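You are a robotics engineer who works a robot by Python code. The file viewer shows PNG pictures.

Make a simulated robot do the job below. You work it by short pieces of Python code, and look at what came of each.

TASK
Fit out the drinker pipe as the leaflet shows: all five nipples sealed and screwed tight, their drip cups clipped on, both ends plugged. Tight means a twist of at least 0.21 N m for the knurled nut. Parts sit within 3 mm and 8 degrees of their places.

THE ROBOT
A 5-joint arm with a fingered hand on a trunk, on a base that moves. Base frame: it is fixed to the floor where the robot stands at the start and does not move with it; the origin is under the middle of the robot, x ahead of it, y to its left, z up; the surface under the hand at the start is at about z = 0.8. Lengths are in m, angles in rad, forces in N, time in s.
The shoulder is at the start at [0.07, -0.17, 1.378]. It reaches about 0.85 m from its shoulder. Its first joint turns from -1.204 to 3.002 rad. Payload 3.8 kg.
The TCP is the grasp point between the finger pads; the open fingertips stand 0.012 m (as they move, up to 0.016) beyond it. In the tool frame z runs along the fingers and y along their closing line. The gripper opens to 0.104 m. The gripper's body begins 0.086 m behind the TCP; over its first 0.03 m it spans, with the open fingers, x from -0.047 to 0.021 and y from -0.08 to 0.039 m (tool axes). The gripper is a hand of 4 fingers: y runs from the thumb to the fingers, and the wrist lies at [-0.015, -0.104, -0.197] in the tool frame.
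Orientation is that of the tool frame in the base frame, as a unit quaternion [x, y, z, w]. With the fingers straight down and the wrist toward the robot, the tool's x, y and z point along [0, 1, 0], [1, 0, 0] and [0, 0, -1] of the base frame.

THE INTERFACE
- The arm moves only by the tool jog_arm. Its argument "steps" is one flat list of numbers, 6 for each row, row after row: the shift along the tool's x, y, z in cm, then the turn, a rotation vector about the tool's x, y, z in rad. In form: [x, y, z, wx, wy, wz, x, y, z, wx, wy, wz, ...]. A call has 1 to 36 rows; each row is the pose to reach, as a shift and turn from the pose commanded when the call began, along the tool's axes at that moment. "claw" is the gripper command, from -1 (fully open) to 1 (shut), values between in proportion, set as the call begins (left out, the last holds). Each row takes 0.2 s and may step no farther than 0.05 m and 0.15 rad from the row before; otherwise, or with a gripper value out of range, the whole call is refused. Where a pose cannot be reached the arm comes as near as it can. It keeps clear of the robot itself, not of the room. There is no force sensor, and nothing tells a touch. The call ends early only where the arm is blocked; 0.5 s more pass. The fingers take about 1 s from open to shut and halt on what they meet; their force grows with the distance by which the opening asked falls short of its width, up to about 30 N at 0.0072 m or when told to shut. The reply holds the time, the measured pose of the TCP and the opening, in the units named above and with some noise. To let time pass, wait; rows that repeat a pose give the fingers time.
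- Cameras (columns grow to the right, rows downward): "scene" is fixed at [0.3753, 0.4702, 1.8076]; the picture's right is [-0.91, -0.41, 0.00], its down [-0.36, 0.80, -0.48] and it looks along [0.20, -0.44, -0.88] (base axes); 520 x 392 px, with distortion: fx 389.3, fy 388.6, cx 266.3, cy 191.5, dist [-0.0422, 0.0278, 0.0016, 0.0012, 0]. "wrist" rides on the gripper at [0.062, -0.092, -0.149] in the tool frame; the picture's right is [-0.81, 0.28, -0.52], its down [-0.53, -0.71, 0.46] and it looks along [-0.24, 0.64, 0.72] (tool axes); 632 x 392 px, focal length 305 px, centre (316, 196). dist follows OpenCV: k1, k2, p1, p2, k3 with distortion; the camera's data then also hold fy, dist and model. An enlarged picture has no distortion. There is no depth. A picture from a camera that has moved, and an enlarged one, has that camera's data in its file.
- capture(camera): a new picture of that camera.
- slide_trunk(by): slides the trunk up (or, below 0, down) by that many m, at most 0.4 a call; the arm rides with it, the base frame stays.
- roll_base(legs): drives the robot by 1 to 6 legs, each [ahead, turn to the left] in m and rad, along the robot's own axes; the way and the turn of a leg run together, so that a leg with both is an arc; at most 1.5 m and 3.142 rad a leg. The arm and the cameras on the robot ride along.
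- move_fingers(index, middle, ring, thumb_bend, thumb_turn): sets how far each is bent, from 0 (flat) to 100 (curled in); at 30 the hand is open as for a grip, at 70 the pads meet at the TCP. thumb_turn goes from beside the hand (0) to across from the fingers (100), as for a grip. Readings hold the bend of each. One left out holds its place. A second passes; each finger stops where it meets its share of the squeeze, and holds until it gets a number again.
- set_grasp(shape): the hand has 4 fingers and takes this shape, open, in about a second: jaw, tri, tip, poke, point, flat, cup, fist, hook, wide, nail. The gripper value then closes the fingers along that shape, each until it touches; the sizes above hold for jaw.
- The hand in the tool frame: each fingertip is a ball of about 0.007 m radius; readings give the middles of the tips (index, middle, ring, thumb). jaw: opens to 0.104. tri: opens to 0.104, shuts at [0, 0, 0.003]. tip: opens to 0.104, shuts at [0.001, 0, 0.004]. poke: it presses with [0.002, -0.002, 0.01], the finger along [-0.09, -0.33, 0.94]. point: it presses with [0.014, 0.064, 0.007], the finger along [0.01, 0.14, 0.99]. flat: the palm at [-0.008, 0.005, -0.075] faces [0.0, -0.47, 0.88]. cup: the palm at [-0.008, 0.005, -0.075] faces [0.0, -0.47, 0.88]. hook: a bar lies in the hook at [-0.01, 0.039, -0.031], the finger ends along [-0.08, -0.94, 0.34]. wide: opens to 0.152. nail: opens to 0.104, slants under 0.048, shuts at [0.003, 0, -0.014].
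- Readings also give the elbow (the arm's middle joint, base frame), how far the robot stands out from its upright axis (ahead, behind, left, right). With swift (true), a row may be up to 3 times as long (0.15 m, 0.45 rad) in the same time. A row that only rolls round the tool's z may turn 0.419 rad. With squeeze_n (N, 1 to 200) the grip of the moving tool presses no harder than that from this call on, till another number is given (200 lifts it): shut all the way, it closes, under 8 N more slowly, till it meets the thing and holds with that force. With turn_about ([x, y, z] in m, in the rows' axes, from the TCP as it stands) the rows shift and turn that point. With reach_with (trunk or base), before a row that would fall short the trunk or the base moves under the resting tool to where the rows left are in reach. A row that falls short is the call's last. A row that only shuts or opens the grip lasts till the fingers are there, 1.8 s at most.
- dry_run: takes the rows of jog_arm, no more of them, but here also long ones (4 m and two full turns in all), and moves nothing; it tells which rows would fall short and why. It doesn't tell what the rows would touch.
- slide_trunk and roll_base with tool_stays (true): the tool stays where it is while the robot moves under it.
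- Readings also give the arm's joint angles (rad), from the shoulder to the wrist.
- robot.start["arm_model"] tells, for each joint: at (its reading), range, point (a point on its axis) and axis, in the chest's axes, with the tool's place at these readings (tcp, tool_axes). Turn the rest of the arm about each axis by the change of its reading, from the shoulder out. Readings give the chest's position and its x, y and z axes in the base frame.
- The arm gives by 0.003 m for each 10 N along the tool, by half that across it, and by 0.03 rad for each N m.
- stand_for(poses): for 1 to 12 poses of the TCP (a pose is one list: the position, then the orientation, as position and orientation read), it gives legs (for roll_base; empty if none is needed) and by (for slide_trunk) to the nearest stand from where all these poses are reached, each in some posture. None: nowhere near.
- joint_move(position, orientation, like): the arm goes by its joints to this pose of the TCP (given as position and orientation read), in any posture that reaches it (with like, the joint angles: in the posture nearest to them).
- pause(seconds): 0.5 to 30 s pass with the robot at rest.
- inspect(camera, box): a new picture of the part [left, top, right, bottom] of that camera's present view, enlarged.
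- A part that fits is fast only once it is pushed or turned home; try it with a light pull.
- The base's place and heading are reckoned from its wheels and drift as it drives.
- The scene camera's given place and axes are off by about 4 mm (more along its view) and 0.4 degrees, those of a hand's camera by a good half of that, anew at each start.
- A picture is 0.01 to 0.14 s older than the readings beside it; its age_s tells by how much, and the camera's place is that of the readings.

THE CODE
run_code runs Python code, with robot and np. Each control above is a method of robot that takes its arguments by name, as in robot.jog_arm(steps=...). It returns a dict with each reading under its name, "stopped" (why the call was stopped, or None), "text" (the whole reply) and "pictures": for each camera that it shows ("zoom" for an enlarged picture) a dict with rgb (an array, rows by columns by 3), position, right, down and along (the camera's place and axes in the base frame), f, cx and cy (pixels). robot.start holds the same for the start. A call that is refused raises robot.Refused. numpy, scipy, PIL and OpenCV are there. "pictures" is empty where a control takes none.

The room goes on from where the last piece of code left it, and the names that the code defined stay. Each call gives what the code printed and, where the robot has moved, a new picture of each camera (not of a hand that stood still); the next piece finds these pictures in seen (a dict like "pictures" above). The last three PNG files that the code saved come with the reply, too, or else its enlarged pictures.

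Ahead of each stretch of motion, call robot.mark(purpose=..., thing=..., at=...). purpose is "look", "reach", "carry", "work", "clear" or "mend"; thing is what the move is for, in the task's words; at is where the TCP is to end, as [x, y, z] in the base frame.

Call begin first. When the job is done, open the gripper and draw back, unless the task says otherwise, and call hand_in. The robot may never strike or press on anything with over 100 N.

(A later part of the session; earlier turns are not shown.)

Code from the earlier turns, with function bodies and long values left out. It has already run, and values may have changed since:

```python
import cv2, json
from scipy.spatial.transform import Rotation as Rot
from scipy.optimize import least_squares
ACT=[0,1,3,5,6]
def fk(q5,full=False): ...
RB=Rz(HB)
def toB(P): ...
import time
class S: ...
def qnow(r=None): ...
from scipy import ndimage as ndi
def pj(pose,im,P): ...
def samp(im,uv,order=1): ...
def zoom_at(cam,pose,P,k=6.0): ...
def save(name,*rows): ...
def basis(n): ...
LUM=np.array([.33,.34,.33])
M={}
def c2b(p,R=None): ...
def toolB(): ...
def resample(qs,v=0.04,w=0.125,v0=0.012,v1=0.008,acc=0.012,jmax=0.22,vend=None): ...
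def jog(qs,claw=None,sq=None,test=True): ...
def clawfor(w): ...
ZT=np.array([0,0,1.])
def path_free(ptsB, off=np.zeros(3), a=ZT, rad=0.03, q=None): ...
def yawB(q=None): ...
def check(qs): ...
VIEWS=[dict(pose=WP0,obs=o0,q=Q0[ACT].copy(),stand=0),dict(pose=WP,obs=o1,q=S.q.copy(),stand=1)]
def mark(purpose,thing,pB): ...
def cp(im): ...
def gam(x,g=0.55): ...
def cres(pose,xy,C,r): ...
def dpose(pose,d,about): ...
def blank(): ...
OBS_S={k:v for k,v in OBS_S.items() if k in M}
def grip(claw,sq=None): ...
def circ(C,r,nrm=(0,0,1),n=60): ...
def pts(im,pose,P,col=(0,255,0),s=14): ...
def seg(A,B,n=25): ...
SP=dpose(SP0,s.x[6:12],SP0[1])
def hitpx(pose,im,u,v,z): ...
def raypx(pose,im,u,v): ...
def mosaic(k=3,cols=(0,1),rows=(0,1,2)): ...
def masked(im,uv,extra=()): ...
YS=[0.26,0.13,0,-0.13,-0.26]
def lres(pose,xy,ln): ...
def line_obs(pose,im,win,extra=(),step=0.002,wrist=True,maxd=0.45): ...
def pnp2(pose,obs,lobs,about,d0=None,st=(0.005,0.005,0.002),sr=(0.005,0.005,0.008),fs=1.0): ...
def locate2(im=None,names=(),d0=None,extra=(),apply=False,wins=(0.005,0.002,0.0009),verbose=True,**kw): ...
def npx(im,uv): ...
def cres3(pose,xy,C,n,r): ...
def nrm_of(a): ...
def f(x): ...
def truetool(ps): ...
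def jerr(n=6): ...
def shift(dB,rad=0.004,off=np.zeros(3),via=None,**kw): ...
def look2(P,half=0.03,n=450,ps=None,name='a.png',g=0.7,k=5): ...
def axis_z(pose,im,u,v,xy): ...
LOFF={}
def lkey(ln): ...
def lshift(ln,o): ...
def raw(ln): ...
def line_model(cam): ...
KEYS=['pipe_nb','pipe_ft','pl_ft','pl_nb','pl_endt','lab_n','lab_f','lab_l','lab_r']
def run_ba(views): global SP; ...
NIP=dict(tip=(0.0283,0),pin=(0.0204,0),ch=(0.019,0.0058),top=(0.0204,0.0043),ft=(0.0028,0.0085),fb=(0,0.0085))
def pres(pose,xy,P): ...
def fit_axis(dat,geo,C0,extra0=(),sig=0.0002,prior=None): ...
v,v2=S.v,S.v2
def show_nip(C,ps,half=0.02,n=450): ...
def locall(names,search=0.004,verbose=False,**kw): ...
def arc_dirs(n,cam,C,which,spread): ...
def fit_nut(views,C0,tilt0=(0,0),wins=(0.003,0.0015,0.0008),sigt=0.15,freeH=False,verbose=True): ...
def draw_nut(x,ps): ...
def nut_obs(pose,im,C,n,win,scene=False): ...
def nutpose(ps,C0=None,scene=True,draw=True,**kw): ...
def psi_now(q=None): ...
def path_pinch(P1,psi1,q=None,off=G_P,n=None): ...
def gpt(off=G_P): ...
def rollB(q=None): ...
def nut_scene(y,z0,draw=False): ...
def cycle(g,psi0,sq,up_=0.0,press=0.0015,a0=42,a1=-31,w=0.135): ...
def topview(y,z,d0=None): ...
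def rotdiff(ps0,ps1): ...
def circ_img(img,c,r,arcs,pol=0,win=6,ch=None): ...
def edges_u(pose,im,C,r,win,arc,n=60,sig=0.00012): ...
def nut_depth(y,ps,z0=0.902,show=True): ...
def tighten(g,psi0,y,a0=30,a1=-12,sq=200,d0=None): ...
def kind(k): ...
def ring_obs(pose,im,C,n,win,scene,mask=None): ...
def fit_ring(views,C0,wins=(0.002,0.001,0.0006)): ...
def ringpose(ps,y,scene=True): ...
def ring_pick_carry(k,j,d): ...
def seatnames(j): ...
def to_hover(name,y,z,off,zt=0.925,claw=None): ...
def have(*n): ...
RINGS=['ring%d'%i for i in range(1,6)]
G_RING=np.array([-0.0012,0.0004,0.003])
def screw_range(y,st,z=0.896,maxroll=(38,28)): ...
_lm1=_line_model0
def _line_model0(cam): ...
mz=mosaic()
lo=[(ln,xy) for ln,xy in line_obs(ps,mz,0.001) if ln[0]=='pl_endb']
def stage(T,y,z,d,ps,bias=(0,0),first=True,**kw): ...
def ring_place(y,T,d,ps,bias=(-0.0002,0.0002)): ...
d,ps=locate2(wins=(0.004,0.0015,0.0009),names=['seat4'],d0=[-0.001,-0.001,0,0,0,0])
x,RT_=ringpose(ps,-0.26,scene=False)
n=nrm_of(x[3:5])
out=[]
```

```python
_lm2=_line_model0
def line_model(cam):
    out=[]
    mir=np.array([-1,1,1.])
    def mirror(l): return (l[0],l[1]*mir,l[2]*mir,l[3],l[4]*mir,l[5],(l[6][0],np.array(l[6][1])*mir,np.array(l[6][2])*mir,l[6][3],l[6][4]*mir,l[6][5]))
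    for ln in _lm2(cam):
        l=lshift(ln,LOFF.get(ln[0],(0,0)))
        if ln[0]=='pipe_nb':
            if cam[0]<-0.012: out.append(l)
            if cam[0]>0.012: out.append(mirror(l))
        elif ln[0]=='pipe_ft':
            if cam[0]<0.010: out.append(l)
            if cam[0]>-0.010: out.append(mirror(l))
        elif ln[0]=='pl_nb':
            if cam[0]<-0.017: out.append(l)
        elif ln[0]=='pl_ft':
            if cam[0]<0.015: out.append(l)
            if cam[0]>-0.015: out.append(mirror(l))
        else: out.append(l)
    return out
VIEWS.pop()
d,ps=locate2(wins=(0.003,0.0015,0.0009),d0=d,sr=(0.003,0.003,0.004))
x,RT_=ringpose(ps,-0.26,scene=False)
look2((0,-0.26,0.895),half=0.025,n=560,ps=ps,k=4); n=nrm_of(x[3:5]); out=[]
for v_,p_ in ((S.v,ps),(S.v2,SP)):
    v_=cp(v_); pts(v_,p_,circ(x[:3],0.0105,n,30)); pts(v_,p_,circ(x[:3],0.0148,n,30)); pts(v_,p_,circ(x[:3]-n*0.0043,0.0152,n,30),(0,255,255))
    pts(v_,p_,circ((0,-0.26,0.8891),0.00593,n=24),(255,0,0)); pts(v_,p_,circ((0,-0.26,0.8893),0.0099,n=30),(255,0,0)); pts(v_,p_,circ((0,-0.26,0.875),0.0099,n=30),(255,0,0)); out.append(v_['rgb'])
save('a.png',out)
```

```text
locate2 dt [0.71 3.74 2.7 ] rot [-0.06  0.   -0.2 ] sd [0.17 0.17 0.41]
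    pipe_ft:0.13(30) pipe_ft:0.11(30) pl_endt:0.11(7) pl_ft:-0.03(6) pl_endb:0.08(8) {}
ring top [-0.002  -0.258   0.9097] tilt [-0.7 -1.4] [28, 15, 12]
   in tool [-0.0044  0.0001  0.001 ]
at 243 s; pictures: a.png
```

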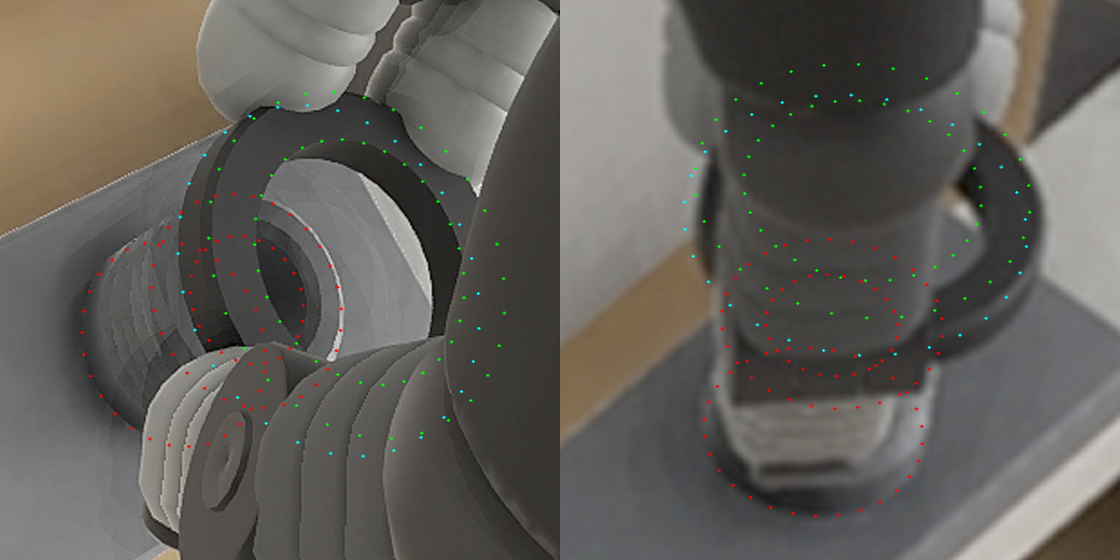

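```python
def pnp2(pose,obs,lobs,about,d0=None,st=(0.005,0.005,0.0012),sr=(0.004,0.004,0.006),fs=1.0,z0=-0.0005):
    wt=[1/max(1,np.sqrt(len(xy)/15)) for ln,xy in lobs]; ks=sorted({ln[0] for ln,xy in lobs})
    sg=np.array([0.0003 if k=='pipe_ft' else 0.00012 for k in ks])
    w=np.concatenate([np.ones(len(xy)) for xy in obs.values()]+[np.full(len(xy),w_) for (ln,xy),w_ in zip(lobs,wt)])
    def f(x):
        d=x[:6]; ps=dpose(pose,d,about); o=dict(zip(ks,x[6:]))
        r=[cres(ps,xy,M[k][0],M[k][1])/0.0003 for k,xy in obs.items()]+[(lres(ps,xy,ln)-o[ln[0]])/0.0002 for (ln,xy) in lobs]
        r=np.concatenate(r); r=np.sign(r)*fs*np.sqrt(np.log1p((r/fs)**2))*w
        return np.r_[r,(d[:3]-[0,0,z0])/np.array(st),d[3:]/np.array(sr),x[6:]/sg]
    s=least_squares(f,np.r_[np.zeros(6) if d0 is None else d0,np.zeros(len(ks))],x_scale=1e-3); return s.x[:6],np.sqrt(np.diag(np.linalg.inv(s.jac.T@s.jac)))[:6]
VIEWS.pop()
d,ps=locate2(wins=(0.003,0.0015,0.0009),d0=[0.0007,0.001,-0.001,0,0,0])
x,RT_=ringpose(ps,-0.26,scene=False)
look2((0,-0.26,0.895),half=0.025,n=560,ps=ps,k=4); n=nrm_of(x[3:5]); out=[]
for v_,p_ in ((S.v,ps),(S.v2,SP)):
    v_=cp(v_); pts(v_,p_,circ(x[:3],0.0105,n,30)); pts(v_,p_,circ(x[:3],0.0148,n,30)); pts(v_,p_,circ(x[:3]-n*0.0043,0.0152,n,30),(0,255,255))
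    pts(v_,p_,circ((0,-0.26,0.8891),0.00593,n=24),(255,0,0)); pts(v_,p_,circ((0,-0.26,0.8893),0.0099,n=30),(255,0,0)); pts(v_,p_,circ((0,-0.26,0.875),0.0099,n=30),(255,0,0)); out.append(v_['rgb'])
save('a.png',out)
```

```text
locate2 dt [0.51 3.72 2.72] rot [ 0.01 -0.   -0.37] sd [0.19 0.2  0.49]
    pipe_ft:0.13(30) pipe_ft:0.13(30) pl_endt:0.10(7) pl_ft:-0.15(6) pl_ft:-0.79(4) pl_endb:0.09(8) {}
ring top [-0.0022 -0.258   0.9097] tilt [-0.7 -1.4] [28, 15, 11]
   in tool [-0.0044  0.0002  0.001 ]
at 243 s; pictures: a.png
```

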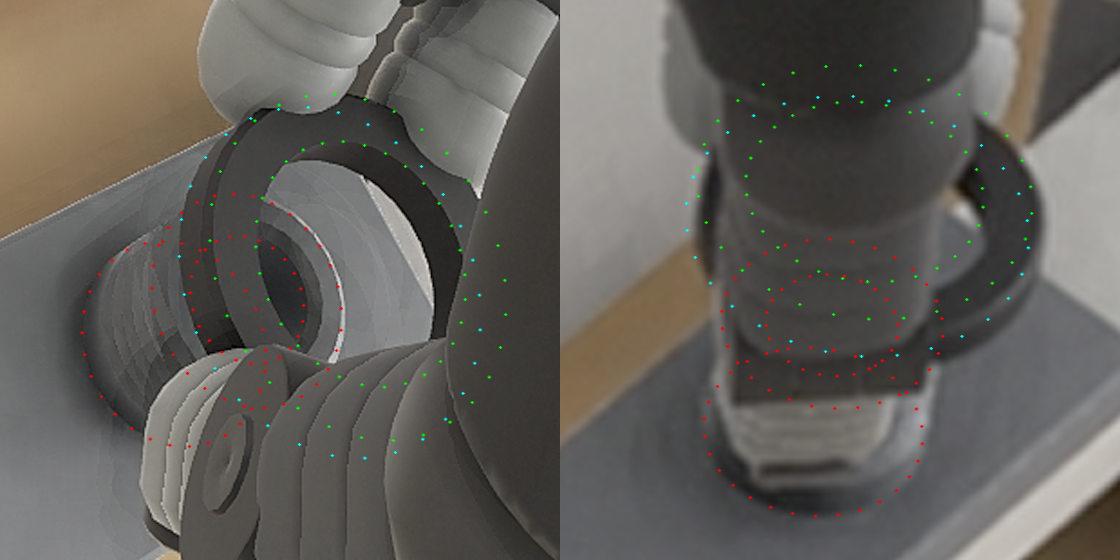

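```python
v2=S.v2
sd=[(SP,npx(v2,[(484,215),(478,180),(460,150),(430,122),(134,210),(146,165)]),-0.0008,0.0151),
    (SP,npx(v2,[(480,262),(465,300),(440,330),(405,352),(380,360),(139,252)]),-0.0043,0.0152),
    (SP,npx(v2,[(425,235),(415,265),(380,291),(420,200)]),0,0.0105)]
a=zoom_at('wrist',ps,x[:3],k=5); wd=ring_obs(ps,a,x[:3],nrm_of(x[3:5]),0.0006,False)
def ftri(dat):
    def f(v_): n=nrm_of(v_[3:5]); return np.r_[np.concatenate([cres3(p_,xy,v_[:3]+n*h,n,r_)/0.0002*(2 if p_ is SP else 1) for p_,xy,h,r_ in dat]),v_[3:5]/0.05]
    s=least_squares(f,x,x_scale=[1e-3]*3+[0.05,0.05],loss='soft_l1'); return s.x,np.round(s.fun[-18:-2],1)
print('both',ftri(wd+sd)); print('wrist only',ftri(wd)[0])
xs=least_squares(lambda v_:np.concatenate([cres3(p_,xy,np.r_[v_,0.905]+ZT*h,ZT,r_)/0.0002 for p_,xy,h,r_ in sd]),[0,-0.26],x_scale=1e-3,loss='soft_l1').x; print('scene on z=.905',xs,'slope',(np.r_[xs,0.905]-SP[1])/(0.905-SP[1][2]))
print(toB(S.r['position']),toolB()[0],truetool(ps)[0]); jerr(1)
mz=mosaic(); v_=dict(mz); v_['rgb']=np.ascontiguousarray(gam(mz['rgb'],0.7))
for ln in line_model(ps[1]): pts(v_,ps,seg(ln[1],ln[2],12),(255,0,0),s=24)
save('a.png',v_['rgb'][600:,:1264])
```

```text
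both (array([-0.0022, -0.2599,  0.9068, -0.0245,  0.0113]), array([  0. ,   1.2,  -0.1,  -2.4,   8. ,   2.3,   1.7,   0.7,   1. ,   0.4,  -1.3,   0.6,  -3.1,   4.4,   6.8, -11.2]))
wrist only [-0.0025 -0.2564  0.912  -0.0309 -0.0411]
scene on z=.905 [-0.0015 -0.2611] slope [-0.5029  0.7749  1.    ]
[ 0.0013 -0.2597  0.9089] [ 0.0007 -0.259   0.908 ] [ 0.0012 -0.2552  0.9107]
q [ 0.1252  0.6192  1.058  -0.9964  1.2767] err mrad [ -1.2   0.8   8.  -15.6   2.3]
at 243 s; pictures: a.png
```

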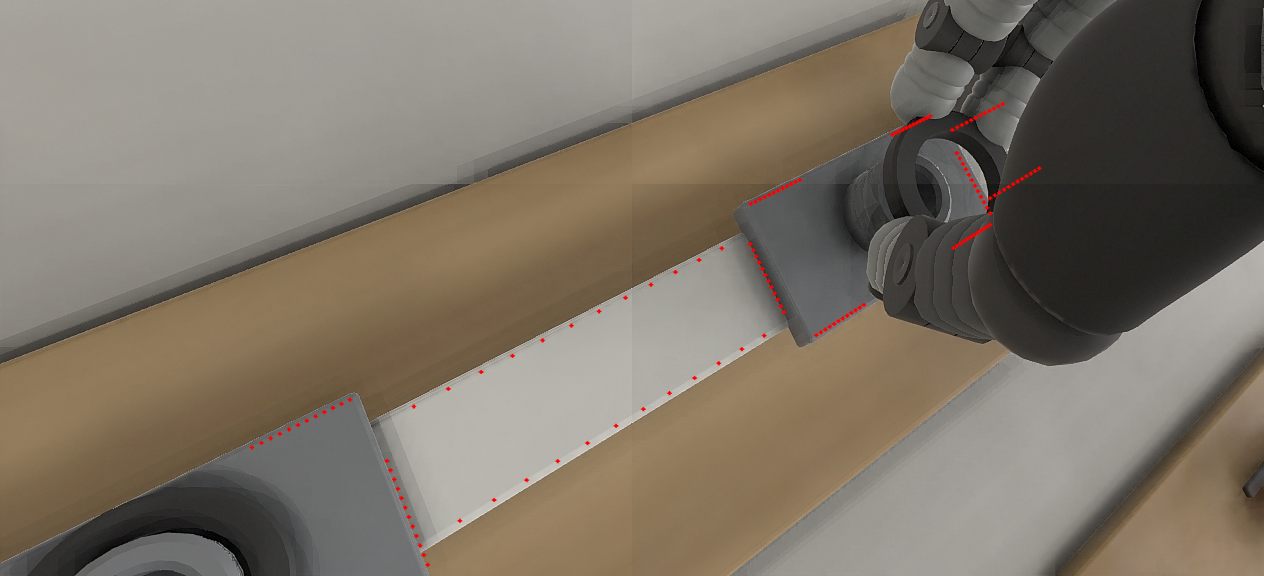

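```python
rows=[]
for i,v_ in enumerate(VIEWS):
    if 'pred' not in v_ or len(v_.get('lobs',[]))<7: continue
    r=v_['r']; Rt_=truetool(v_['pose'])[1]; pt_=truetool(v_['pose'])[0]
    Rread=RB.T@Rot.from_quat(r['orientation']).as_matrix(); Rq=v_['CB'][0]@fk(np.array(r['joint angles'])[ACT])[1]; Rc=v_['CB'][0]@fk(v_['q'])[1]
    pq=v_['CB'][0]@fk(np.array(r['joint angles'])[ACT])[0]+v_['CB'][1]; pc=v_['CB'][0]@fk(v_['q'])[0]+v_['CB'][1]
    e=[Rot.from_matrix(R_.T@Rt_).as_rotvec()*1e3 for R_ in (Rread,Rq,Rc)]
    rows.append(np.r_[e[0],e[1],e[2],(pt_-toB(r['position']))*1e3,(pt_[2]-pq[2]+v_['CB'][1][2]-1.478)*1e3,(pt_[2]-pc[2]+v_['CB'][1][2]-1.478)*1e3,v_['stand']])
rows=np.array(rows); print(len(rows)); print('mean',np.round(rows.mean(0),1)); print('sd  ',np.round(rows.std(0),1))
for s_ in np.unique(rows[:,-1]): print(s_,np.round(rows[rows[:,-1]==s_].mean(0),1),np.round(rows[rows[:,-1]==s_].std(0),1))
r=S.r; print('now: read vs cmd (tool axes)',Rot.from_matrix(toolB()[1].T@RB.T@Rot.from_quat(r['orientation']).as_matrix()).as_rotvec()*1e3); blank()
```

```text
27
mean [-0.5  1.7  1.  -0.2  1.9  0.7  1.   2.7  1.5 -1.   1.7 -0.   1.2  1.1  2.2]
sd   [2.4 1.9 1.6 1.8 1.6 1.6 2.  1.6 2.4 0.9 0.7 0.7 0.4 1.2 0.4]
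2.0 [-0.   1.5  1.4  0.2  1.6  1.   1.3  2.7  1.3 -1.1  1.6  0.1  1.3  0.7  2. ] [2.3 1.6 1.3 1.4 1.5 1.3 2.  1.7 2.3 0.8 0.7 0.7 0.4 1.  0. ]
3.0 [-2.5  3.  -0.7 -1.9  3.5 -0.9 -0.1  2.7  2.6 -0.5  2.1 -0.3  0.9  2.6  3. ] [1.6 2.3 1.9 2.3 1.1 1.8 1.4 0.8 2.6 0.9 0.5 0.5 0.5 0.7 0. ]
now: read vs cmd (tool axes) [ 4.5316 -3.386   4.4381]
at 243 s; pictures: none, as the robot has not moved
```

```python
S.zc=1.4792; S.zs=0.0005; S.hs=0.004
RBIAS=Rot.from_rotvec([0,0.0019,0.0007]).as_matrix()
def dprior():
    pq,Rq=c2b(*fk(qnow())); pc,Rc=toolB(); dt=pq-pc; dt[2]+=S.zc-S.CB[1][2]
    return np.r_[dt,Rot.from_matrix(Rq@RBIAS@Rc.T).as_rotvec()]
def pnp2(pose,obs,lobs,about,d0=None,st=(0.005,0.005),fs=1.0,**kw):
    dp=dprior(); sp=np.r_[st[0],st[1],S.zs,0.002,0.002,S.hs]
    wt=[1/max(1,np.sqrt(len(xy)/15)) for ln,xy in lobs]; ks=sorted({ln[0] for ln,xy in lobs})
    sg=np.array([0.0003 if k=='pipe_ft' else 0.00015 for k in ks])
    w=np.concatenate([np.ones(len(xy)) for xy in obs.values()]+[np.full(len(xy),w_) for (ln,xy),w_ in zip(lobs,wt)])
    def f(x):
        d=x[:6]; ps=dpose(pose,d,about); o=dict(zip(ks,x[6:]))
        r=[cres(ps,xy,M[k][0],M[k][1])/0.0004 for k,xy in obs.items()]+[(lres(ps,xy,ln)-o[ln[0]])/0.0003 for (ln,xy) in lobs]
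        r=np.concatenate(r); r=np.sign(r)*fs*np.sqrt(np.log1p((r/fs)**2))*w
        return np.r_[r,(d-dp)/sp,x[6:]/sg]
    s=least_squares(f,np.r_[dp if d0 is None else d0,np.zeros(len(ks))],x_scale=1e-3); return s.x[:6],np.sqrt(np.diag(np.linalg.inv(s.jac.T@s.jac)))[:6]
print('prior',dprior()*1e3)
VIEWS.pop(); d,ps=locate2(wins=(0.003,0.0015,0.0009),d0=d); x,RT_=ringpose(ps,-0.26,scene=False)
```

```text
prior [-1.2787  0.0447  0.5889 -0.9829  4.1791 -6.9962]
locate2 dt [0.78 3.4  1.43] rot [-0.06  0.24 -0.31] sd [0.16 0.19 0.42]
    pipe_ft:0.05(30) pipe_ft:0.04(30) pl_endt:0.35(6) pl_ft:-0.20(6) pl_endb:0.31(8) {}
ring top [-0.002  -0.2582  0.9086] tilt [-0.5 -1.4] [28, 15, 12]
   in tool [-0.0044  0.0001  0.0009]
at 243 s; pictures: a.png
```

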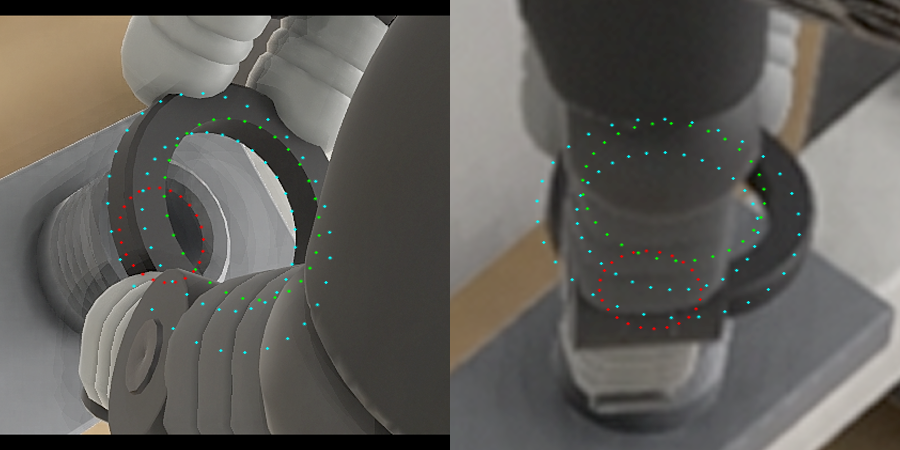

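```python
T5=RT_+0.0011*np.array([-0.33,0.49,0.81])
def ring_place(y,T,d,ps,bias=(-0.0002,0.0002)):
    d,ps,C=stage(T,y,0.8975,d,ps,bias=bias)
    assert np.abs(C[:2]-[0,y]).max()<0.0018
    zt=0.8832+0.0036-T[2]
    d,ps,C=stage(T,y,zt,d,ps,first=False)
    look2((0,y,0.882),ps=ps,n=330); held=[S.v['rgb'],S.v2['rgb']]
    assert abs(C[2]-zt)<0.0022,'blocked'
    mark('clear','sealing ring',(0,y,0.92))
    grip(clawfor(0.038))
    d,ps=locate2(d0=d,wins=(0.002,0.0009),verbose=False); look2((0,y,0.882),ps=ps,n=330)
    for v_,p_ in ((S.v,ps),(S.v2,SP)): pts(v_,p_,circ((0,y,0.8795),0.0146,n=40))
    save('a.png',held+[S.v['rgb'],S.v2['rgb']]); return d,ps
d,ps=ring_place(-0.26,T5,d,ps,bias=(0,0))
```

```text
locate2 dt [0.61 2.39 0.46] rot [ 0.1   0.14 -0.08] sd [0.15 0.19 0.41]
   part at [ -0.2  -1.  896.5]
locate2 dt [1.19 2.31 1.27] rot [-0.14  0.14  0.25] sd [0.19 0.07 0.29]
   part at [  0.6  -0.1 885.9]
width 0.0402 bend [55.0, 54.0, 95.0, 55.0, 100.0] tips [[0.0093, 0.0247, 0.0037], [-0.0088, 0.0284, 0.0037], [-0.0251, -0.0069, -0.0563], [0.0004, -0.0286, 0.0031]]
locate2 dt [0.29 3.4  2.45] rot [-0.05  0.03  0.11] sd [0.16 0.2  0.4 ]
at 246 s; pictures: scene, wrist, a.png
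```

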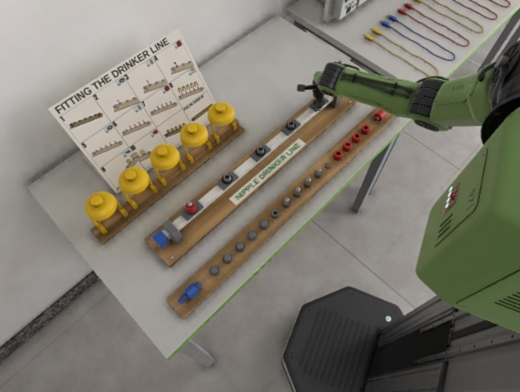

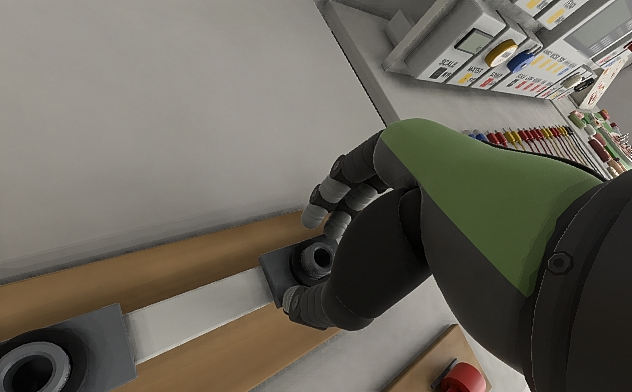

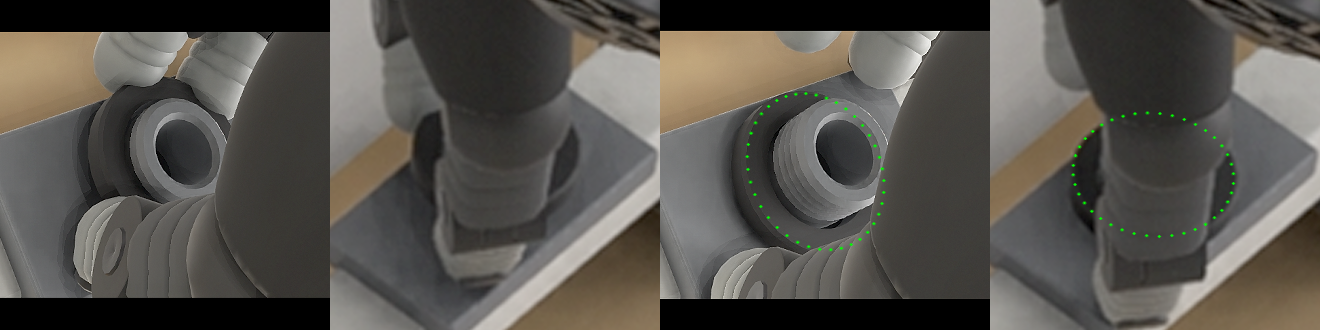

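```python
d,ps=locall(['seat4','seat5'],search=0.005)
good=[v_ for v_ in VIEWS if len(v_.get('lobs',[]))>=5 and any(k.startswith('seat') for k in v_['obs']) and all(k in M for k in v_['obs'])]
print(len(good)); 
Msave=dict(M)
for k in list(M):
    if k.startswith('x_'): M[k[2:]]=[M[k][0].copy()]+M[k][1:]
sel=[VIEWS[0],VIEWS[9]]+good[-6:]
sel=[v_ for i,v_ in enumerate(sel) if not any(v_ is w_ for w_ in sel[:i])]
OBS_keep=dict(OBS_S)
t=time.time(); run_ba(sel); print(time.time()-t)
M=Msave
d,ps=locate2(d0=d,wins=(0.0015,0.0009)); d,ps=locall(['seat4','seat5']); blank()
```

```text
locall dt [0.22 2.34 1.24] rot [-0.06 -0.03  0.11] sd [0.06 0.07 0.12] {'seat4': 0.05, 'seat5': 0.05} lines 0.65
5
{'pipe_nb': [0.09, 0.32], 'pipe_ft': [0.17, -0.05], 'pl_ft': [0.0, 0.06], 'pl_nb': [0.06, -0.42], 'pl_endt': [0.16, -0.15], 'lab_n': [0.12, 0.28], 'lab_f': [-0.08, 0.34], 'lab_l': [0.15, -0.04], 'lab_r': [0.0, 0.29], 'pl_endb': [0.18, -0.24]} dz nut,ring [-0.0273  0.0062]
[[-0.04  0.05 -0.12 -0.06 -0.08 -0.04]
 [-0.15  0.06 -0.03 -0.15 -0.41 -0.09]
 [-0.13  0.03 -0.03 -0.1  -0.57 -0.13]
 [ 0.14  0.3  -0.13 -1.17  0.5  -0.41]
 [ 0.07  0.56 -0.16 -2.76  0.12 -0.82]
 [-0.05  0.37 -0.05 -2.   -0.27 -0.67]
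 [-0.15  0.26  0.01 -1.6  -0.66 -0.54]
 [-0.02  0.12 -0.12 -0.89 -0.05 -0.13]]
12.278964042663574
locate2 dt [0.17 2.91 2.  ] rot [-0.05  0.02  0.09] sd [0.15 0.18 0.39]
    pipe_nb:0.03(41) pipe_ft:0.13(30) pl_ft:0.02(3) pl_endt:0.17(7) pl_ft:-0.02(6) pl_endb:0.15(8) {}
locall dt [0.2  2.34 1.23] rot [-0.06  0.01  0.11] sd [0.06 0.07 0.12] {'seat4': 0.05, 'seat5': 0.04} lines 0.63
at 246 s; pictures: none, as the robot has not moved
```

```python
NIPREF=v
for i in range(5): M['nip%d'%(i+1)]=[np.array([-0.15,0.092-0.046*i,0.842]),0.0059,-1,LUM]
M['x_nip1']=M.pop('nip1')
G_NIP=np.array([-0.001,0.0007,0.003]); NIP_T=np.array([-0.0008,0.0007,0.016])
to_hover('nipple',-0.092,0.872,G_NIP,claw=clawfor(0.03))
d,ps=locall(['nip5','nip4','nip3','nut2','nut3'],verbose=True)
look2((-0.15,-0.092,0.838),half=0.02,n=400,ps=ps)
for v_,p_ in ((S.v,ps),(S.v2,SP)): pts(v_,p_,circ((-0.15,-0.092,0.842),0.0059,n=24))
save('a.png',[S.v['rgb'],S.v2['rgb']])
```

```text
margin 0.603
yaw -3.6
   nip5 d mm [-0.96 -0.92] r 6.05 n 45
   nip4 d mm [-0.86 -0.78] r 5.99 n 66
   nip3 d mm [-0.73 -0.69] r 6.0 n 69
   nut2 d mm [-1.06 -0.9 ] r 6.77 n 72
   nut3 d mm [-1.18 -0.82] r 6.76 n 72
locall dt [ 1.29  0.81 -0.46] rot [-0.14  0.23  0.06] sd [0.05 0.05 0.08] {'nip5': 0.16, 'nip4': 0.08, 'nip3': 0.09, 'nut2': 0.09, 'nut3': 0.08} lines 0.22
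at 249 s; pictures: scene, wrist, a.png
```

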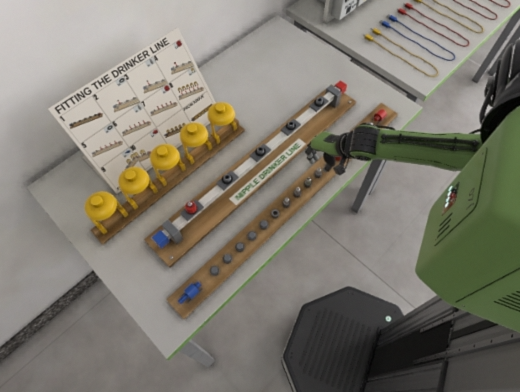

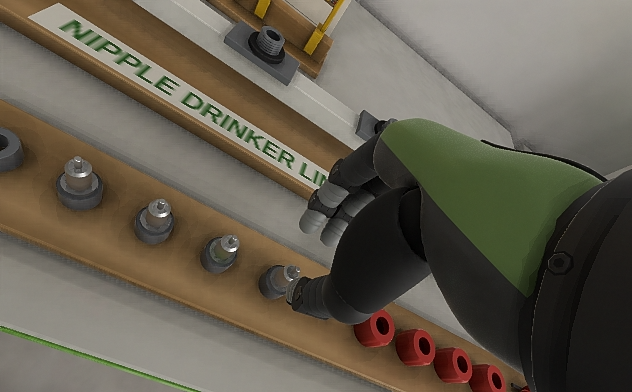

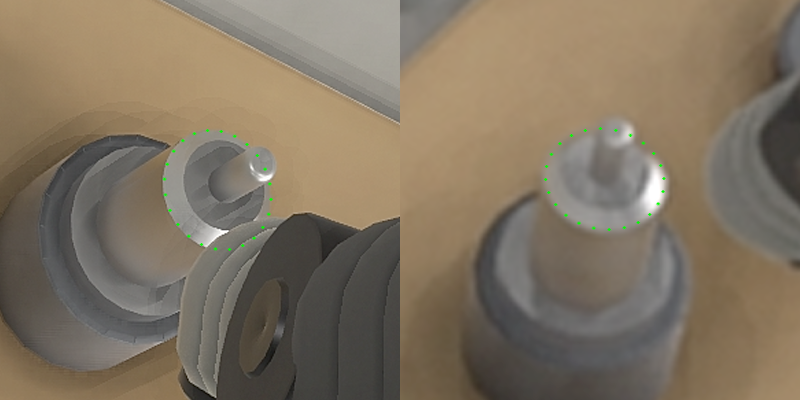

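```python
for k in M:
    if 'nip' in k: M[k][1]=0.00598
    if 'nut' in k: M[k][1]=0.00675
NIP['ch']=(0.019,0.00595); NIPG=dict(NIP,st=(-0.0111,0.0052))
def edges_u3(pose,im,C,n,r,win,arc,N=30,sig=0.00012):
    a,b=basis(n); th=np.linspace(arc[0],arc[1],N); rr=np.arange(-win,win,0.00003)+r; D=np.cos(th)[:,None]*a+np.sin(th)[:,None]*b
    V=samp(im,pj(pose,im,np.asarray(C)+D[:,None]*rr[None,:,None])); ok=~np.isnan(V).any((1,2))
    G=np.linalg.norm(ndi.gaussian_filter1d(np.nan_to_num(V),sig/0.00003,axis=1,order=1,mode='nearest'),axis=2); k=G.argmax(1)
    ok&=(k>1)&(k<len(rr)-2)&(G.max(1)>0.35); return (np.asarray(C)+D*rr[k][:,None])[ok]
def match_ref(ps,im,box,sr=40):
    # shift of a patch of the first nipple's picture, in camera angles
    cur=dict(NIPREF); k=NIPREF['f']/im['f']; Mx=np.array([[k,0,NIPREF['cx']-k*im['cx']+0.5*k-0.5],[0,k,NIPREF['cy']-k*im['cy']+0.5*k-0.5]])
    w=gam(cv2.warpAffine(im['rgb'],Mx,(640,640),flags=cv2.INTER_CUBIC),0.7)
    def e(x): g=cv2.GaussianBlur(x.astype(np.float32),(0,0),1.5); return np.sqrt(np.minimum(np.sqrt((cv2.Sobel(g,-1,1,0)**2+cv2.Sobel(g,-1,0,1)**2).sum(2)),80))
    A,B=e(NIPREF['rgb']),e(w); l,t,r_,b_=box
    res=cv2.matchTemplate(B[max(t-sr,0):b_+sr,max(l-sr,0):r_+sr],A[t:b_,l:r_],cv2.TM_CCOEFF_NORMED); j,i=np.unravel_index(res.argmax(),res.shape)
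    return np.array([i+max(l-sr,0)-l,j+max(t-sr,0)-t]),float(res.max()),w
def nippose(ps,y):
    pT,RT=truetool(ps); C0=pT+RT@NIP_T; n0=-RT[:,2]
    a=zoom_at('wrist',ps,C0+[0,0,0.008],k=6)
    s1,c1,w=match_ref(ps,a,(295,148,495,262)); s2,c2,_=match_ref(ps,a,(72,240,150,440))
    print('   shift px top',s1,round(c1,2),'low',s2,round(c2,2))
    look2(C0+[0,0,0.007],half=0.02,n=520,ps=ps,k=6); out=[]
    for v_,p_ in ((S.v,ps),(S.v2,SP)):
        v_=cp(v_)
        for k,(h,r_) in NIPG.items():
            if k in('tip','ch','fb','st'): pts(v_,p_,circ(C0+n0*h,r_,n0,24))
        pts(v_,p_,circ((0,y,0.8891),0.00593,n=30),(255,0,0)); out.append(v_['rgb'])
    save('a.png',out); print('   nominal flange',np.round((C0-[0,y,0])*1e3,1))
    return s1,s2
def nip_pick_carry(k,j,d):
    yk=M['nip%d'%k][0][1]; y=YS[j-1]
    S.CB=(S.CB[0],S.CB[1]+d[:3])
    jog(resample(path_free([(-0.15,yk,0.858),(-0.15,yk,0.836)],off=G_NIP,rad=0.008),v=0.012,v0=0.006,v1=0.005),claw=clawfor(0.026))
    d,ps=locall(have('nip%d'%k,'nip%d'%(k-1),'nut3')); pT,RT=truetool(ps); e=np.array([-0.15,yk,0.836])-(pT+RT@G_NIP); print('to nipple',np.round(e*1e3,1))
    assert np.abs(e).max()<0.004
    if np.abs(e).max()>0.0014: jog(shift(e,v=0.003),claw=clawfor(0.02))
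    grip(1,8); assert 0.001<S.r['grip_width']<0.01
    M['x_nip%d'%k]=M.pop('nip%d'%k)
    mark('carry','nipple',(0,y,0.905)); g=gpt(G_NIP); ym=g[1]+(y-g[1])*0.3
    qs=path_free([(g[0],g[1],0.885),(-0.11,ym,0.942),(0,y,0.948),(0,y,0.925)],off=G_NIP,rad=[0.028,0.04,0.02]); print('margin',round(check(qs),2))
    jog(resample(qs,v0=0.004,v1=0.005)); print(S.r['grip_width'],S.r['fingertips'],'yaw',round(yawB(),1))
def nb(y): return [n_ for n_ in M if n_.startswith('seat') and 0.05<M[n_][0][1]-y<0.2]
nip_pick_carry(5,5,d)
d,ps=locate2(wins=(0.004,0.0015,0.0009),names=nb(-0.26)); s1,s2=nippose(ps,-0.26)
```

```text
locall dt [-1.53  0.31 -0.18] rot [ 0.13  0.32 -0.24] sd [0.1  0.06 0.14] {'nip5': 0.07, 'nip4': 0.05, 'nut3': 0.02} lines 0.18
to nipple [ 1.5 -0.3  0.2]
width 0.0003 bend [69.0, 69.0, 95.0, 68.0, 100.0] tips [[0.0092, 0.0058, 0.0041], [-0.008, 0.0077, 0.005], [-0.0246, -0.0069, -0.056], [0.0, -0.0122, 0.0044]]
Traceback (most recent call last):
  File "code90", line 45, in <module>
    nip_pick_carry(5,5,d)
    ~~~~~~~~~~~~~~^^^^^^^
  File "code90", line 39, in nip_pick_carry
    grip(1,8); assert 0.001<S.r['grip_width']<0.01
                      ^^^^^^^^^^^^^^^^^^^^^^^^^^^^
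AssertionError
at 252 s; pictures: scene, wrist, 982_zoom.png, 983_zoom.png, 984_zoom.png
```

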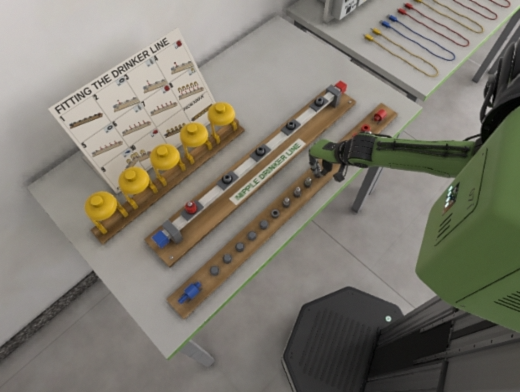

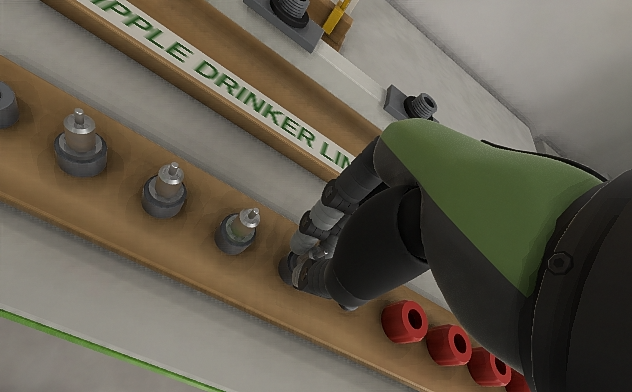

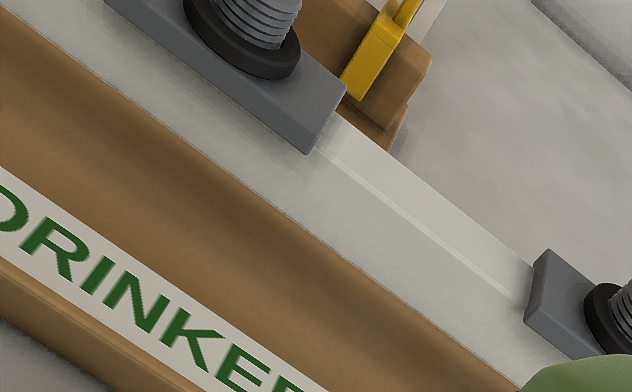

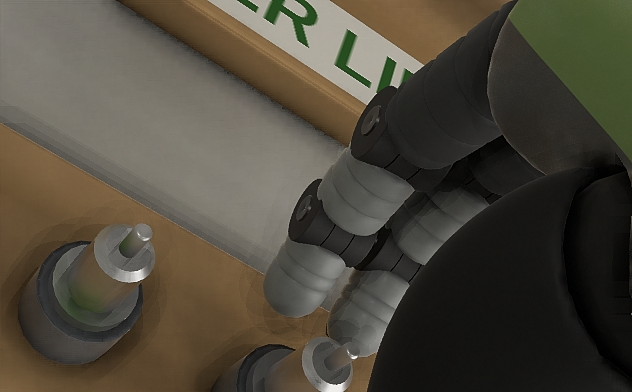

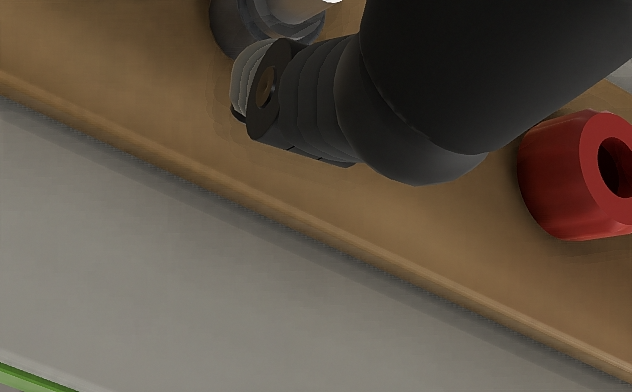

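```python
def nip_pick(k,d):
    yk=M['nip%d'%k][0][1]
    S.CB=(S.CB[0],S.CB[1]+d[:3])
    jog(resample(path_free([(-0.1492,yk,0.858),(-0.1492,yk,0.836)],off=G_NIP,rad=0.008),v=0.012,v0=0.006,v1=0.005),claw=clawfor(0.026))
    d,ps=locall(have('nip%d'%k,'nip%d'%(k-1),'nut3')); pT,RT=truetool(ps); e=np.array([-0.15,yk,0.836])-(pT+RT@G_NIP); print('to nipple',np.round(e*1e3,1)); blank()
    assert np.abs(e).max()<0.004
    if np.abs(e).max()>0.0016: jog(shift(e,v=0.003),claw=clawfor(0.02))
    grip(1,8); t=np.array(S.r['fingertips']); assert 0.015<t[:2,1].mean()-t[3,1]<0.023
def nip_carry(k,j):
    y=YS[j-1]; M['x_nip%d'%k]=M.pop('nip%d'%k)
    mark('carry','nipple',(0,y,0.905)); g=gpt(G_NIP); ym=g[1]+(y-g[1])*0.3
    qs=path_free([(g[0],g[1],0.885),(-0.11,ym,0.942),(0,y,0.948),(0,y,0.925)],off=G_NIP,rad=[0.028,0.04,0.02]); print('margin',round(check(qs),2))
    jog(resample(qs,v0=0.004,v1=0.005)); print(S.r['grip_width'],S.r['fingertips'],'yaw',round(yawB(),1))
def nb(y): return [n_ for n_ in M if n_.startswith('seat') and 0.05<M[n_][0][1]-y<0.2]
nip_carry(5,5)
d,ps=locate2(wins=(0.004,0.0015,0.0009),names=nb(-0.26)); s1,s2=nippose(ps,-0.26)
```

```text
margin 0.56
0.0015 [[0.0093, 0.007, 0.003], [-0.008, 0.0077, 0.005], [-0.0248, -0.0041, -0.0661], [0.0009, -0.0099, 0.0034]] yaw -59.4
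locate2 dt [-0.79  1.53  1.3 ] rot [-0.01  0.19 -0.24] sd [0.16 0.24 0.45]
    pipe_ft:0.07(30) pipe_ft:0.13(29) pl_endt:0.48(4) pl_ft:-0.23(6) pl_ft:-0.45(6) pl_endb:0.24(8) {}
   shift px top [ 2 -7] 0.49 low [ -7 -12] 0.36
   nominal flange [ -0.7   1.6 913.3]
at 255 s; pictures: scene, wrist, a.png
```

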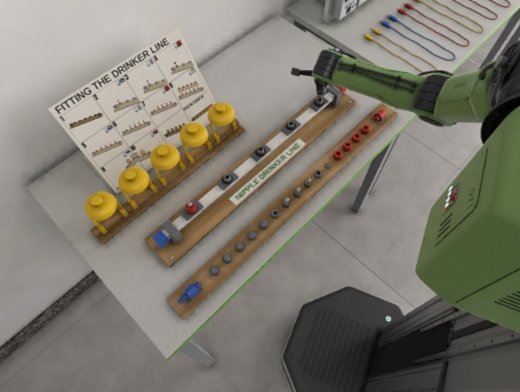

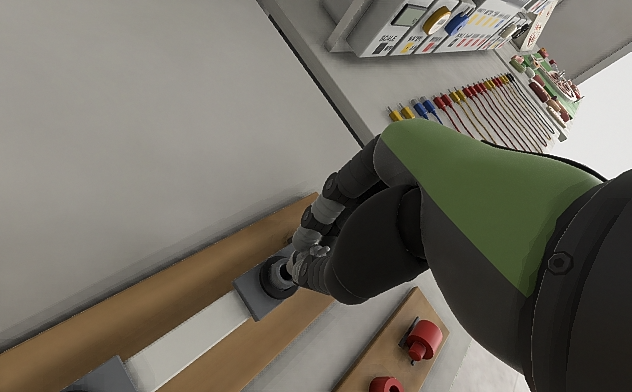

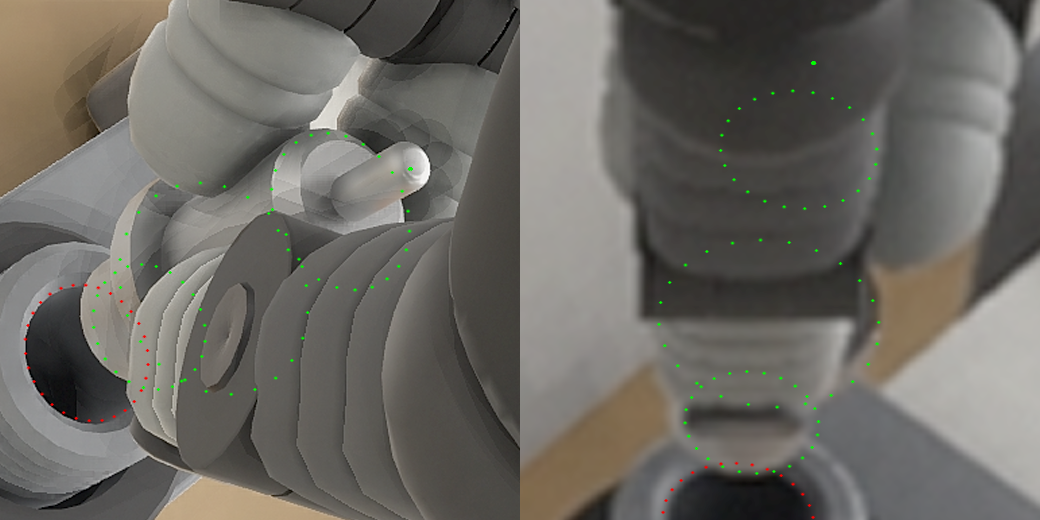

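```python
def px2tool(s):
    A=np.array([S.HE[0][:2,0],S.HE[0][:2,1]]); return np.r_[np.linalg.solve(A,np.array(s)/NIPREF['f']*0.19),0]
def nip_place(y,T,d,ps,bias=(0,0)):
    d,ps,C=stage(T,y,0.9035,d,ps,bias=bias)
    assert np.abs(C[:2]-[0,y]).max()<0.0017
    d,ps,C=stage(T,y,0.8875,d,ps,first=False,v=0.004,v0=0.002); jerr(1)
    show_nip((0,y,0.890),ps)
    return d,ps,C
T=NIP_T+px2tool(s2); print(T)
d,ps,C=nip_place(-0.26,T,d,ps,bias=(0,0.0004))
```

```text
[-0.0001  0.0012  0.016 ]
locate2 dt [-0.59  1.94  2.15] rot [-0.05  0.16 -0.26] sd [0.14 0.2  0.42]
   part at [  0.2   0.8 904.3]
locate2 dt [0.01 1.72 4.36] rot [-0.06 -0.08 -0.34] sd [0.15 0.25 0.45]
   part at [  0.7  -0.2 889.7]
q [ 0.1234  0.6171  1.0338 -0.9637  1.2679] err mrad [  0.6   2.9  13.2 -17.3   3.1]
at 258 s; pictures: scene, wrist, a.png
```

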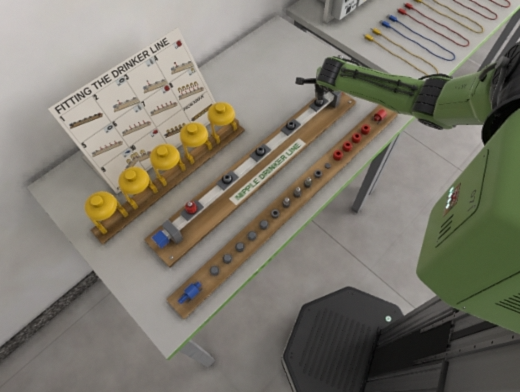

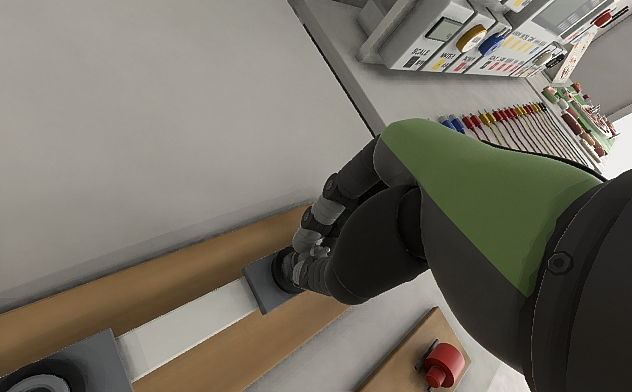

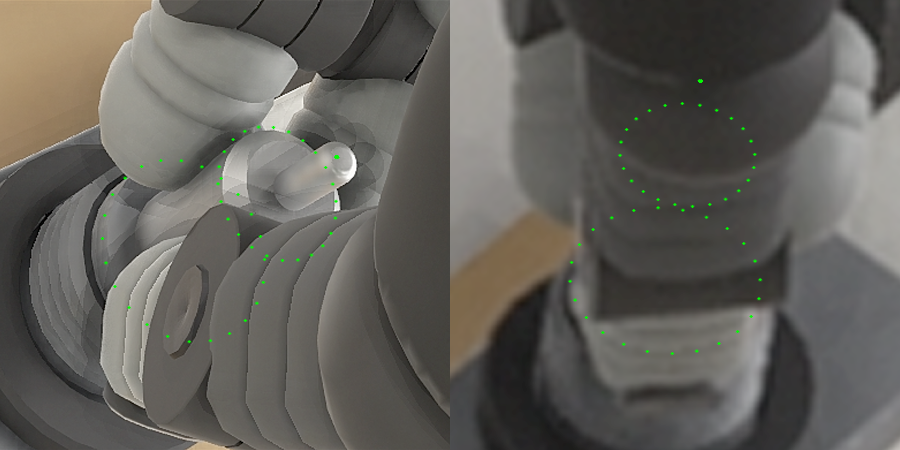

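```python
def nip_release(y):
    mark('clear','nipple',(0,y,0.94)); M['x_seat%d'%(YS.index(y)+1)]=M.pop('seat%d'%(YS.index(y)+1))
    jog(np.vstack([shift((0,0,0.0025),v=0.003)]),claw=clawfor(0.03))
def nip_next(k,j):
    yk=M['nip%d'%k][0][1]
    to_hover('nipple',yk,0.872,G_NIP,zt=0.95)
    d,ps=locall(have('nip%d'%k,'nip%d'%(k-1),'nip%d'%(k-2),'nut2'))
    nip_pick(k,d); nip_carry(k,j); y=YS[j-1]
    d,ps=locate2(wins=(0.004,0.0015,0.0009),names=nb(y),verbose=False); s1,s2=nippose(ps,y); return d,ps,s1,s2
nip_release(-0.26)
d,ps,s1,s2=nip_next(4,4)
```

```text
margin 0.507
yaw 1.8
locall dt [-0.4   0.51  1.52] rot [-0.02  0.34 -0.15] sd [0.05 0.05 0.09] {'nip4': 0.07, 'nip3': 0.04, 'nip2': 0.05, 'nut2': 0.03} lines 0.28
locall dt [-0.84  0.23 -1.17] rot [ 0.19  0.41 -0.29] sd [0.08 0.05 0.1 ] {'nip4': 0.05, 'nip3': 0.04, 'nut3': 0.04} lines 0.36
to nipple [ 0.1 -0.2  1.2]
width 0.0039 bend [70.0, 67.0, 99.0, 67.0, 100.0] tips [[0.0091, 0.0051, 0.0042], [-0.0085, 0.0113, 0.0052], [-0.0255, -0.0061, -0.0625], [-0.0004, -0.01, 0.0018]]
margin 0.47
0.0013 [[0.0077, 0.0047, 0.0039], [-0.0095, 0.0087, 0.0047], [-0.0247, -0.0035, -0.0655], [0.0001, -0.0115, 0.0029]] yaw -26.6
locate2 dt [-0.26 -0.11 -1.35] rot [ 0.04  0.11 -0.1 ] sd [0.14 0.12 0.23]
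   shift px top [ 37 -15] 0.45 low [26 -3] 0.26
   nominal flange [ -0.2   0.1 910.7]
at 268 s; pictures: scene, wrist, a.png
```

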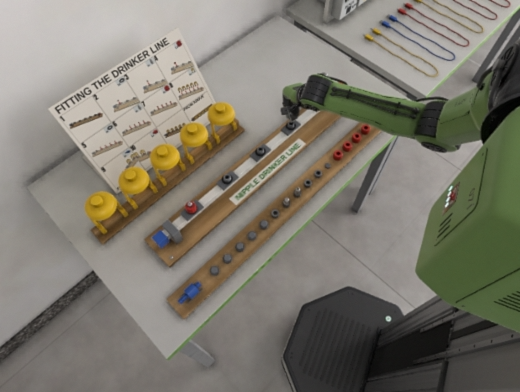

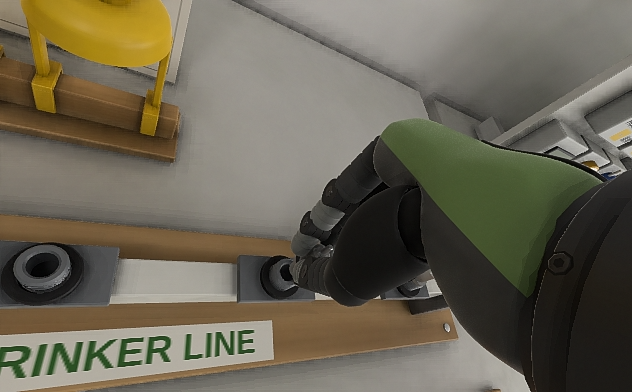

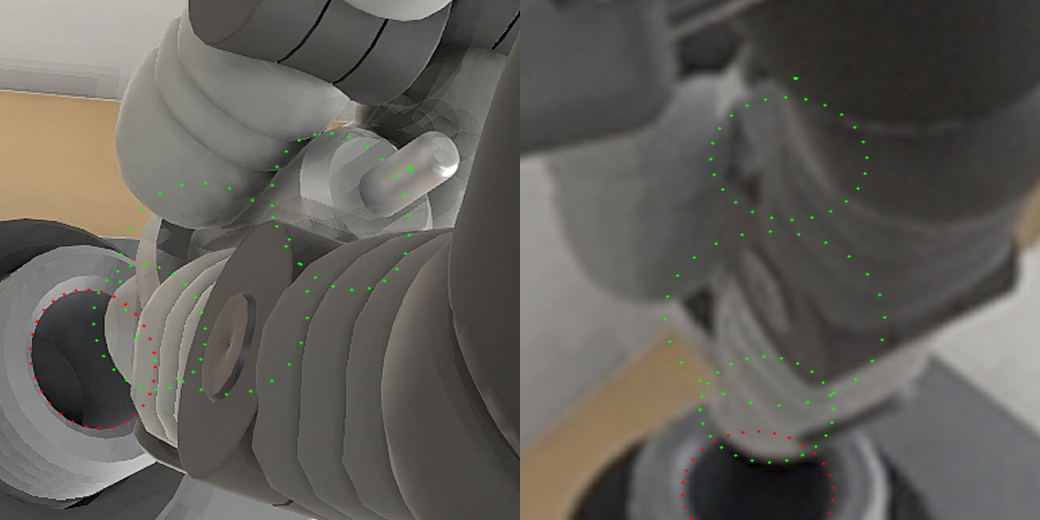

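```python
v,v2=S.v,S.v2; pT,RT=truetool(ps); C0=pT+RT@(NIP_T-[0,0,0.0012])
dat=[(ps,npx(v,[(441,154)]),'tip'),(ps,npx(v,[(378,192)]),'pin'),(ps,npx(v,[(300,182),(304,150),(318,133),(345,122),(305,205),(430,215)]),'ch'),
(ps,npx(v,[(135,275),(138,245),(148,220),(140,310)]),'fb'),(ps,npx(v,[(104,325),(108,300),(122,280),(108,350),(120,372),(130,382)]),'st'),
(SP,npx(v2,[(200,440),(225,455),(255,461),(285,455),(305,440)]),'st')]
x=fit_axis(dat,lambda e:NIPG,C0,prior=lambda x:np.array([(x[2]-C0[2])/0.0004])); n=nrm_of(x[3:5])
stem=x[:3]-n*0.011; T=RT.T@(stem+[0,0,0.011]-pT); print('stem',stem,'T',T)
out=[]
for v_,p_ in ((cp(v),ps),(cp(v2),SP)):
    for k in ('tip','ch','fb','st'): pts(v_,p_,circ(x[:3]+n*NIPG[k][0],NIPG[k][1],n,24))
    out.append(v_['rgb'])
save('a.png',out)
```

```text
C [-0.0005 -0.1306  0.9115] tilt deg [ 3.0785 -3.4269] extra [] sd [0.0002 0.0003 0.0005 0.0056 0.0058] rms 0.9103938696837522
stem [-0.0011 -0.1299  0.9006] T [-0.0012 -0.0001  0.0151]
at 268 s; pictures: a.png
```

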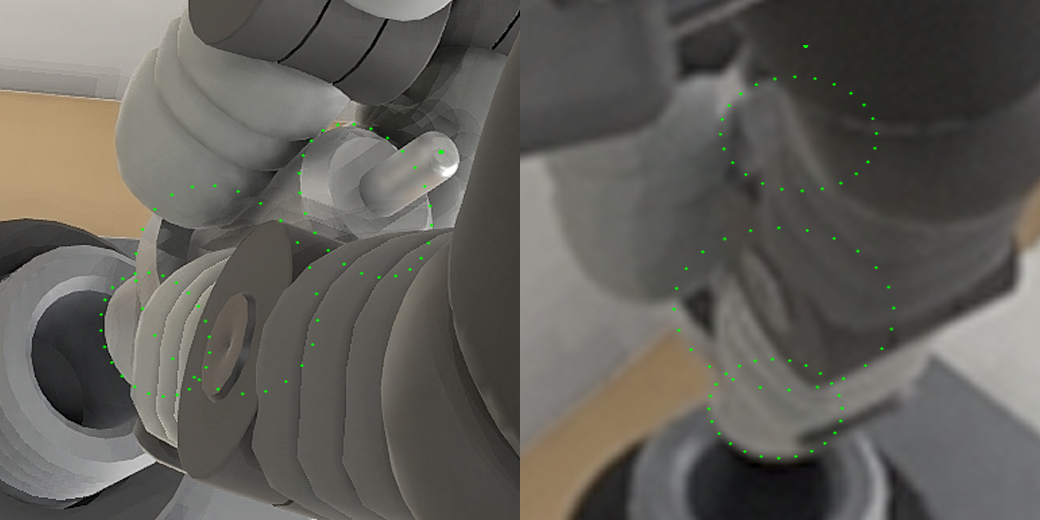

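```python
S.a=ZT.copy()
def shift(dB,rad=0.004,off=np.zeros(3),via=None,**kw):
    p,R=toolB(); p=p+R@off; dB=np.array(dB,float)
    ptsB=([] if via is None else [p+np.array(v_,float) for v_ in via])+[p+dB]
    return resample(path_free(ptsB,off=off,rad=rad,a=S.a),**kw)
S.a=RT.T@(-n); T=RT.T@(stem-pT)-S.a*0.011; print(S.a,T)
d,ps,C=nip_place(-0.13,T,d,ps)
```

```text
[ 0.0295 -0.0725  0.9969] [-0.0015  0.0007  0.0151]
locate2 dt [-1.15 -0.87 -1.07] rot [ 0.33  0.14 -0.84] sd [0.14 0.11 0.2 ]
   part at [ -0.9  -0.7 903.8]
locate2 dt [-0.84 -0.15  0.69] rot [ 0.03 -0.17  0.03] sd [0.13 0.09 0.18]
   part at [  0.4   0.7 889.3]
q [ 0.0034  0.4866  1.3142 -0.766   0.7452] err mrad [-1.4  2.4 10.8 -9.   1.8]
at 272 s; pictures: scene, wrist, a.png
```

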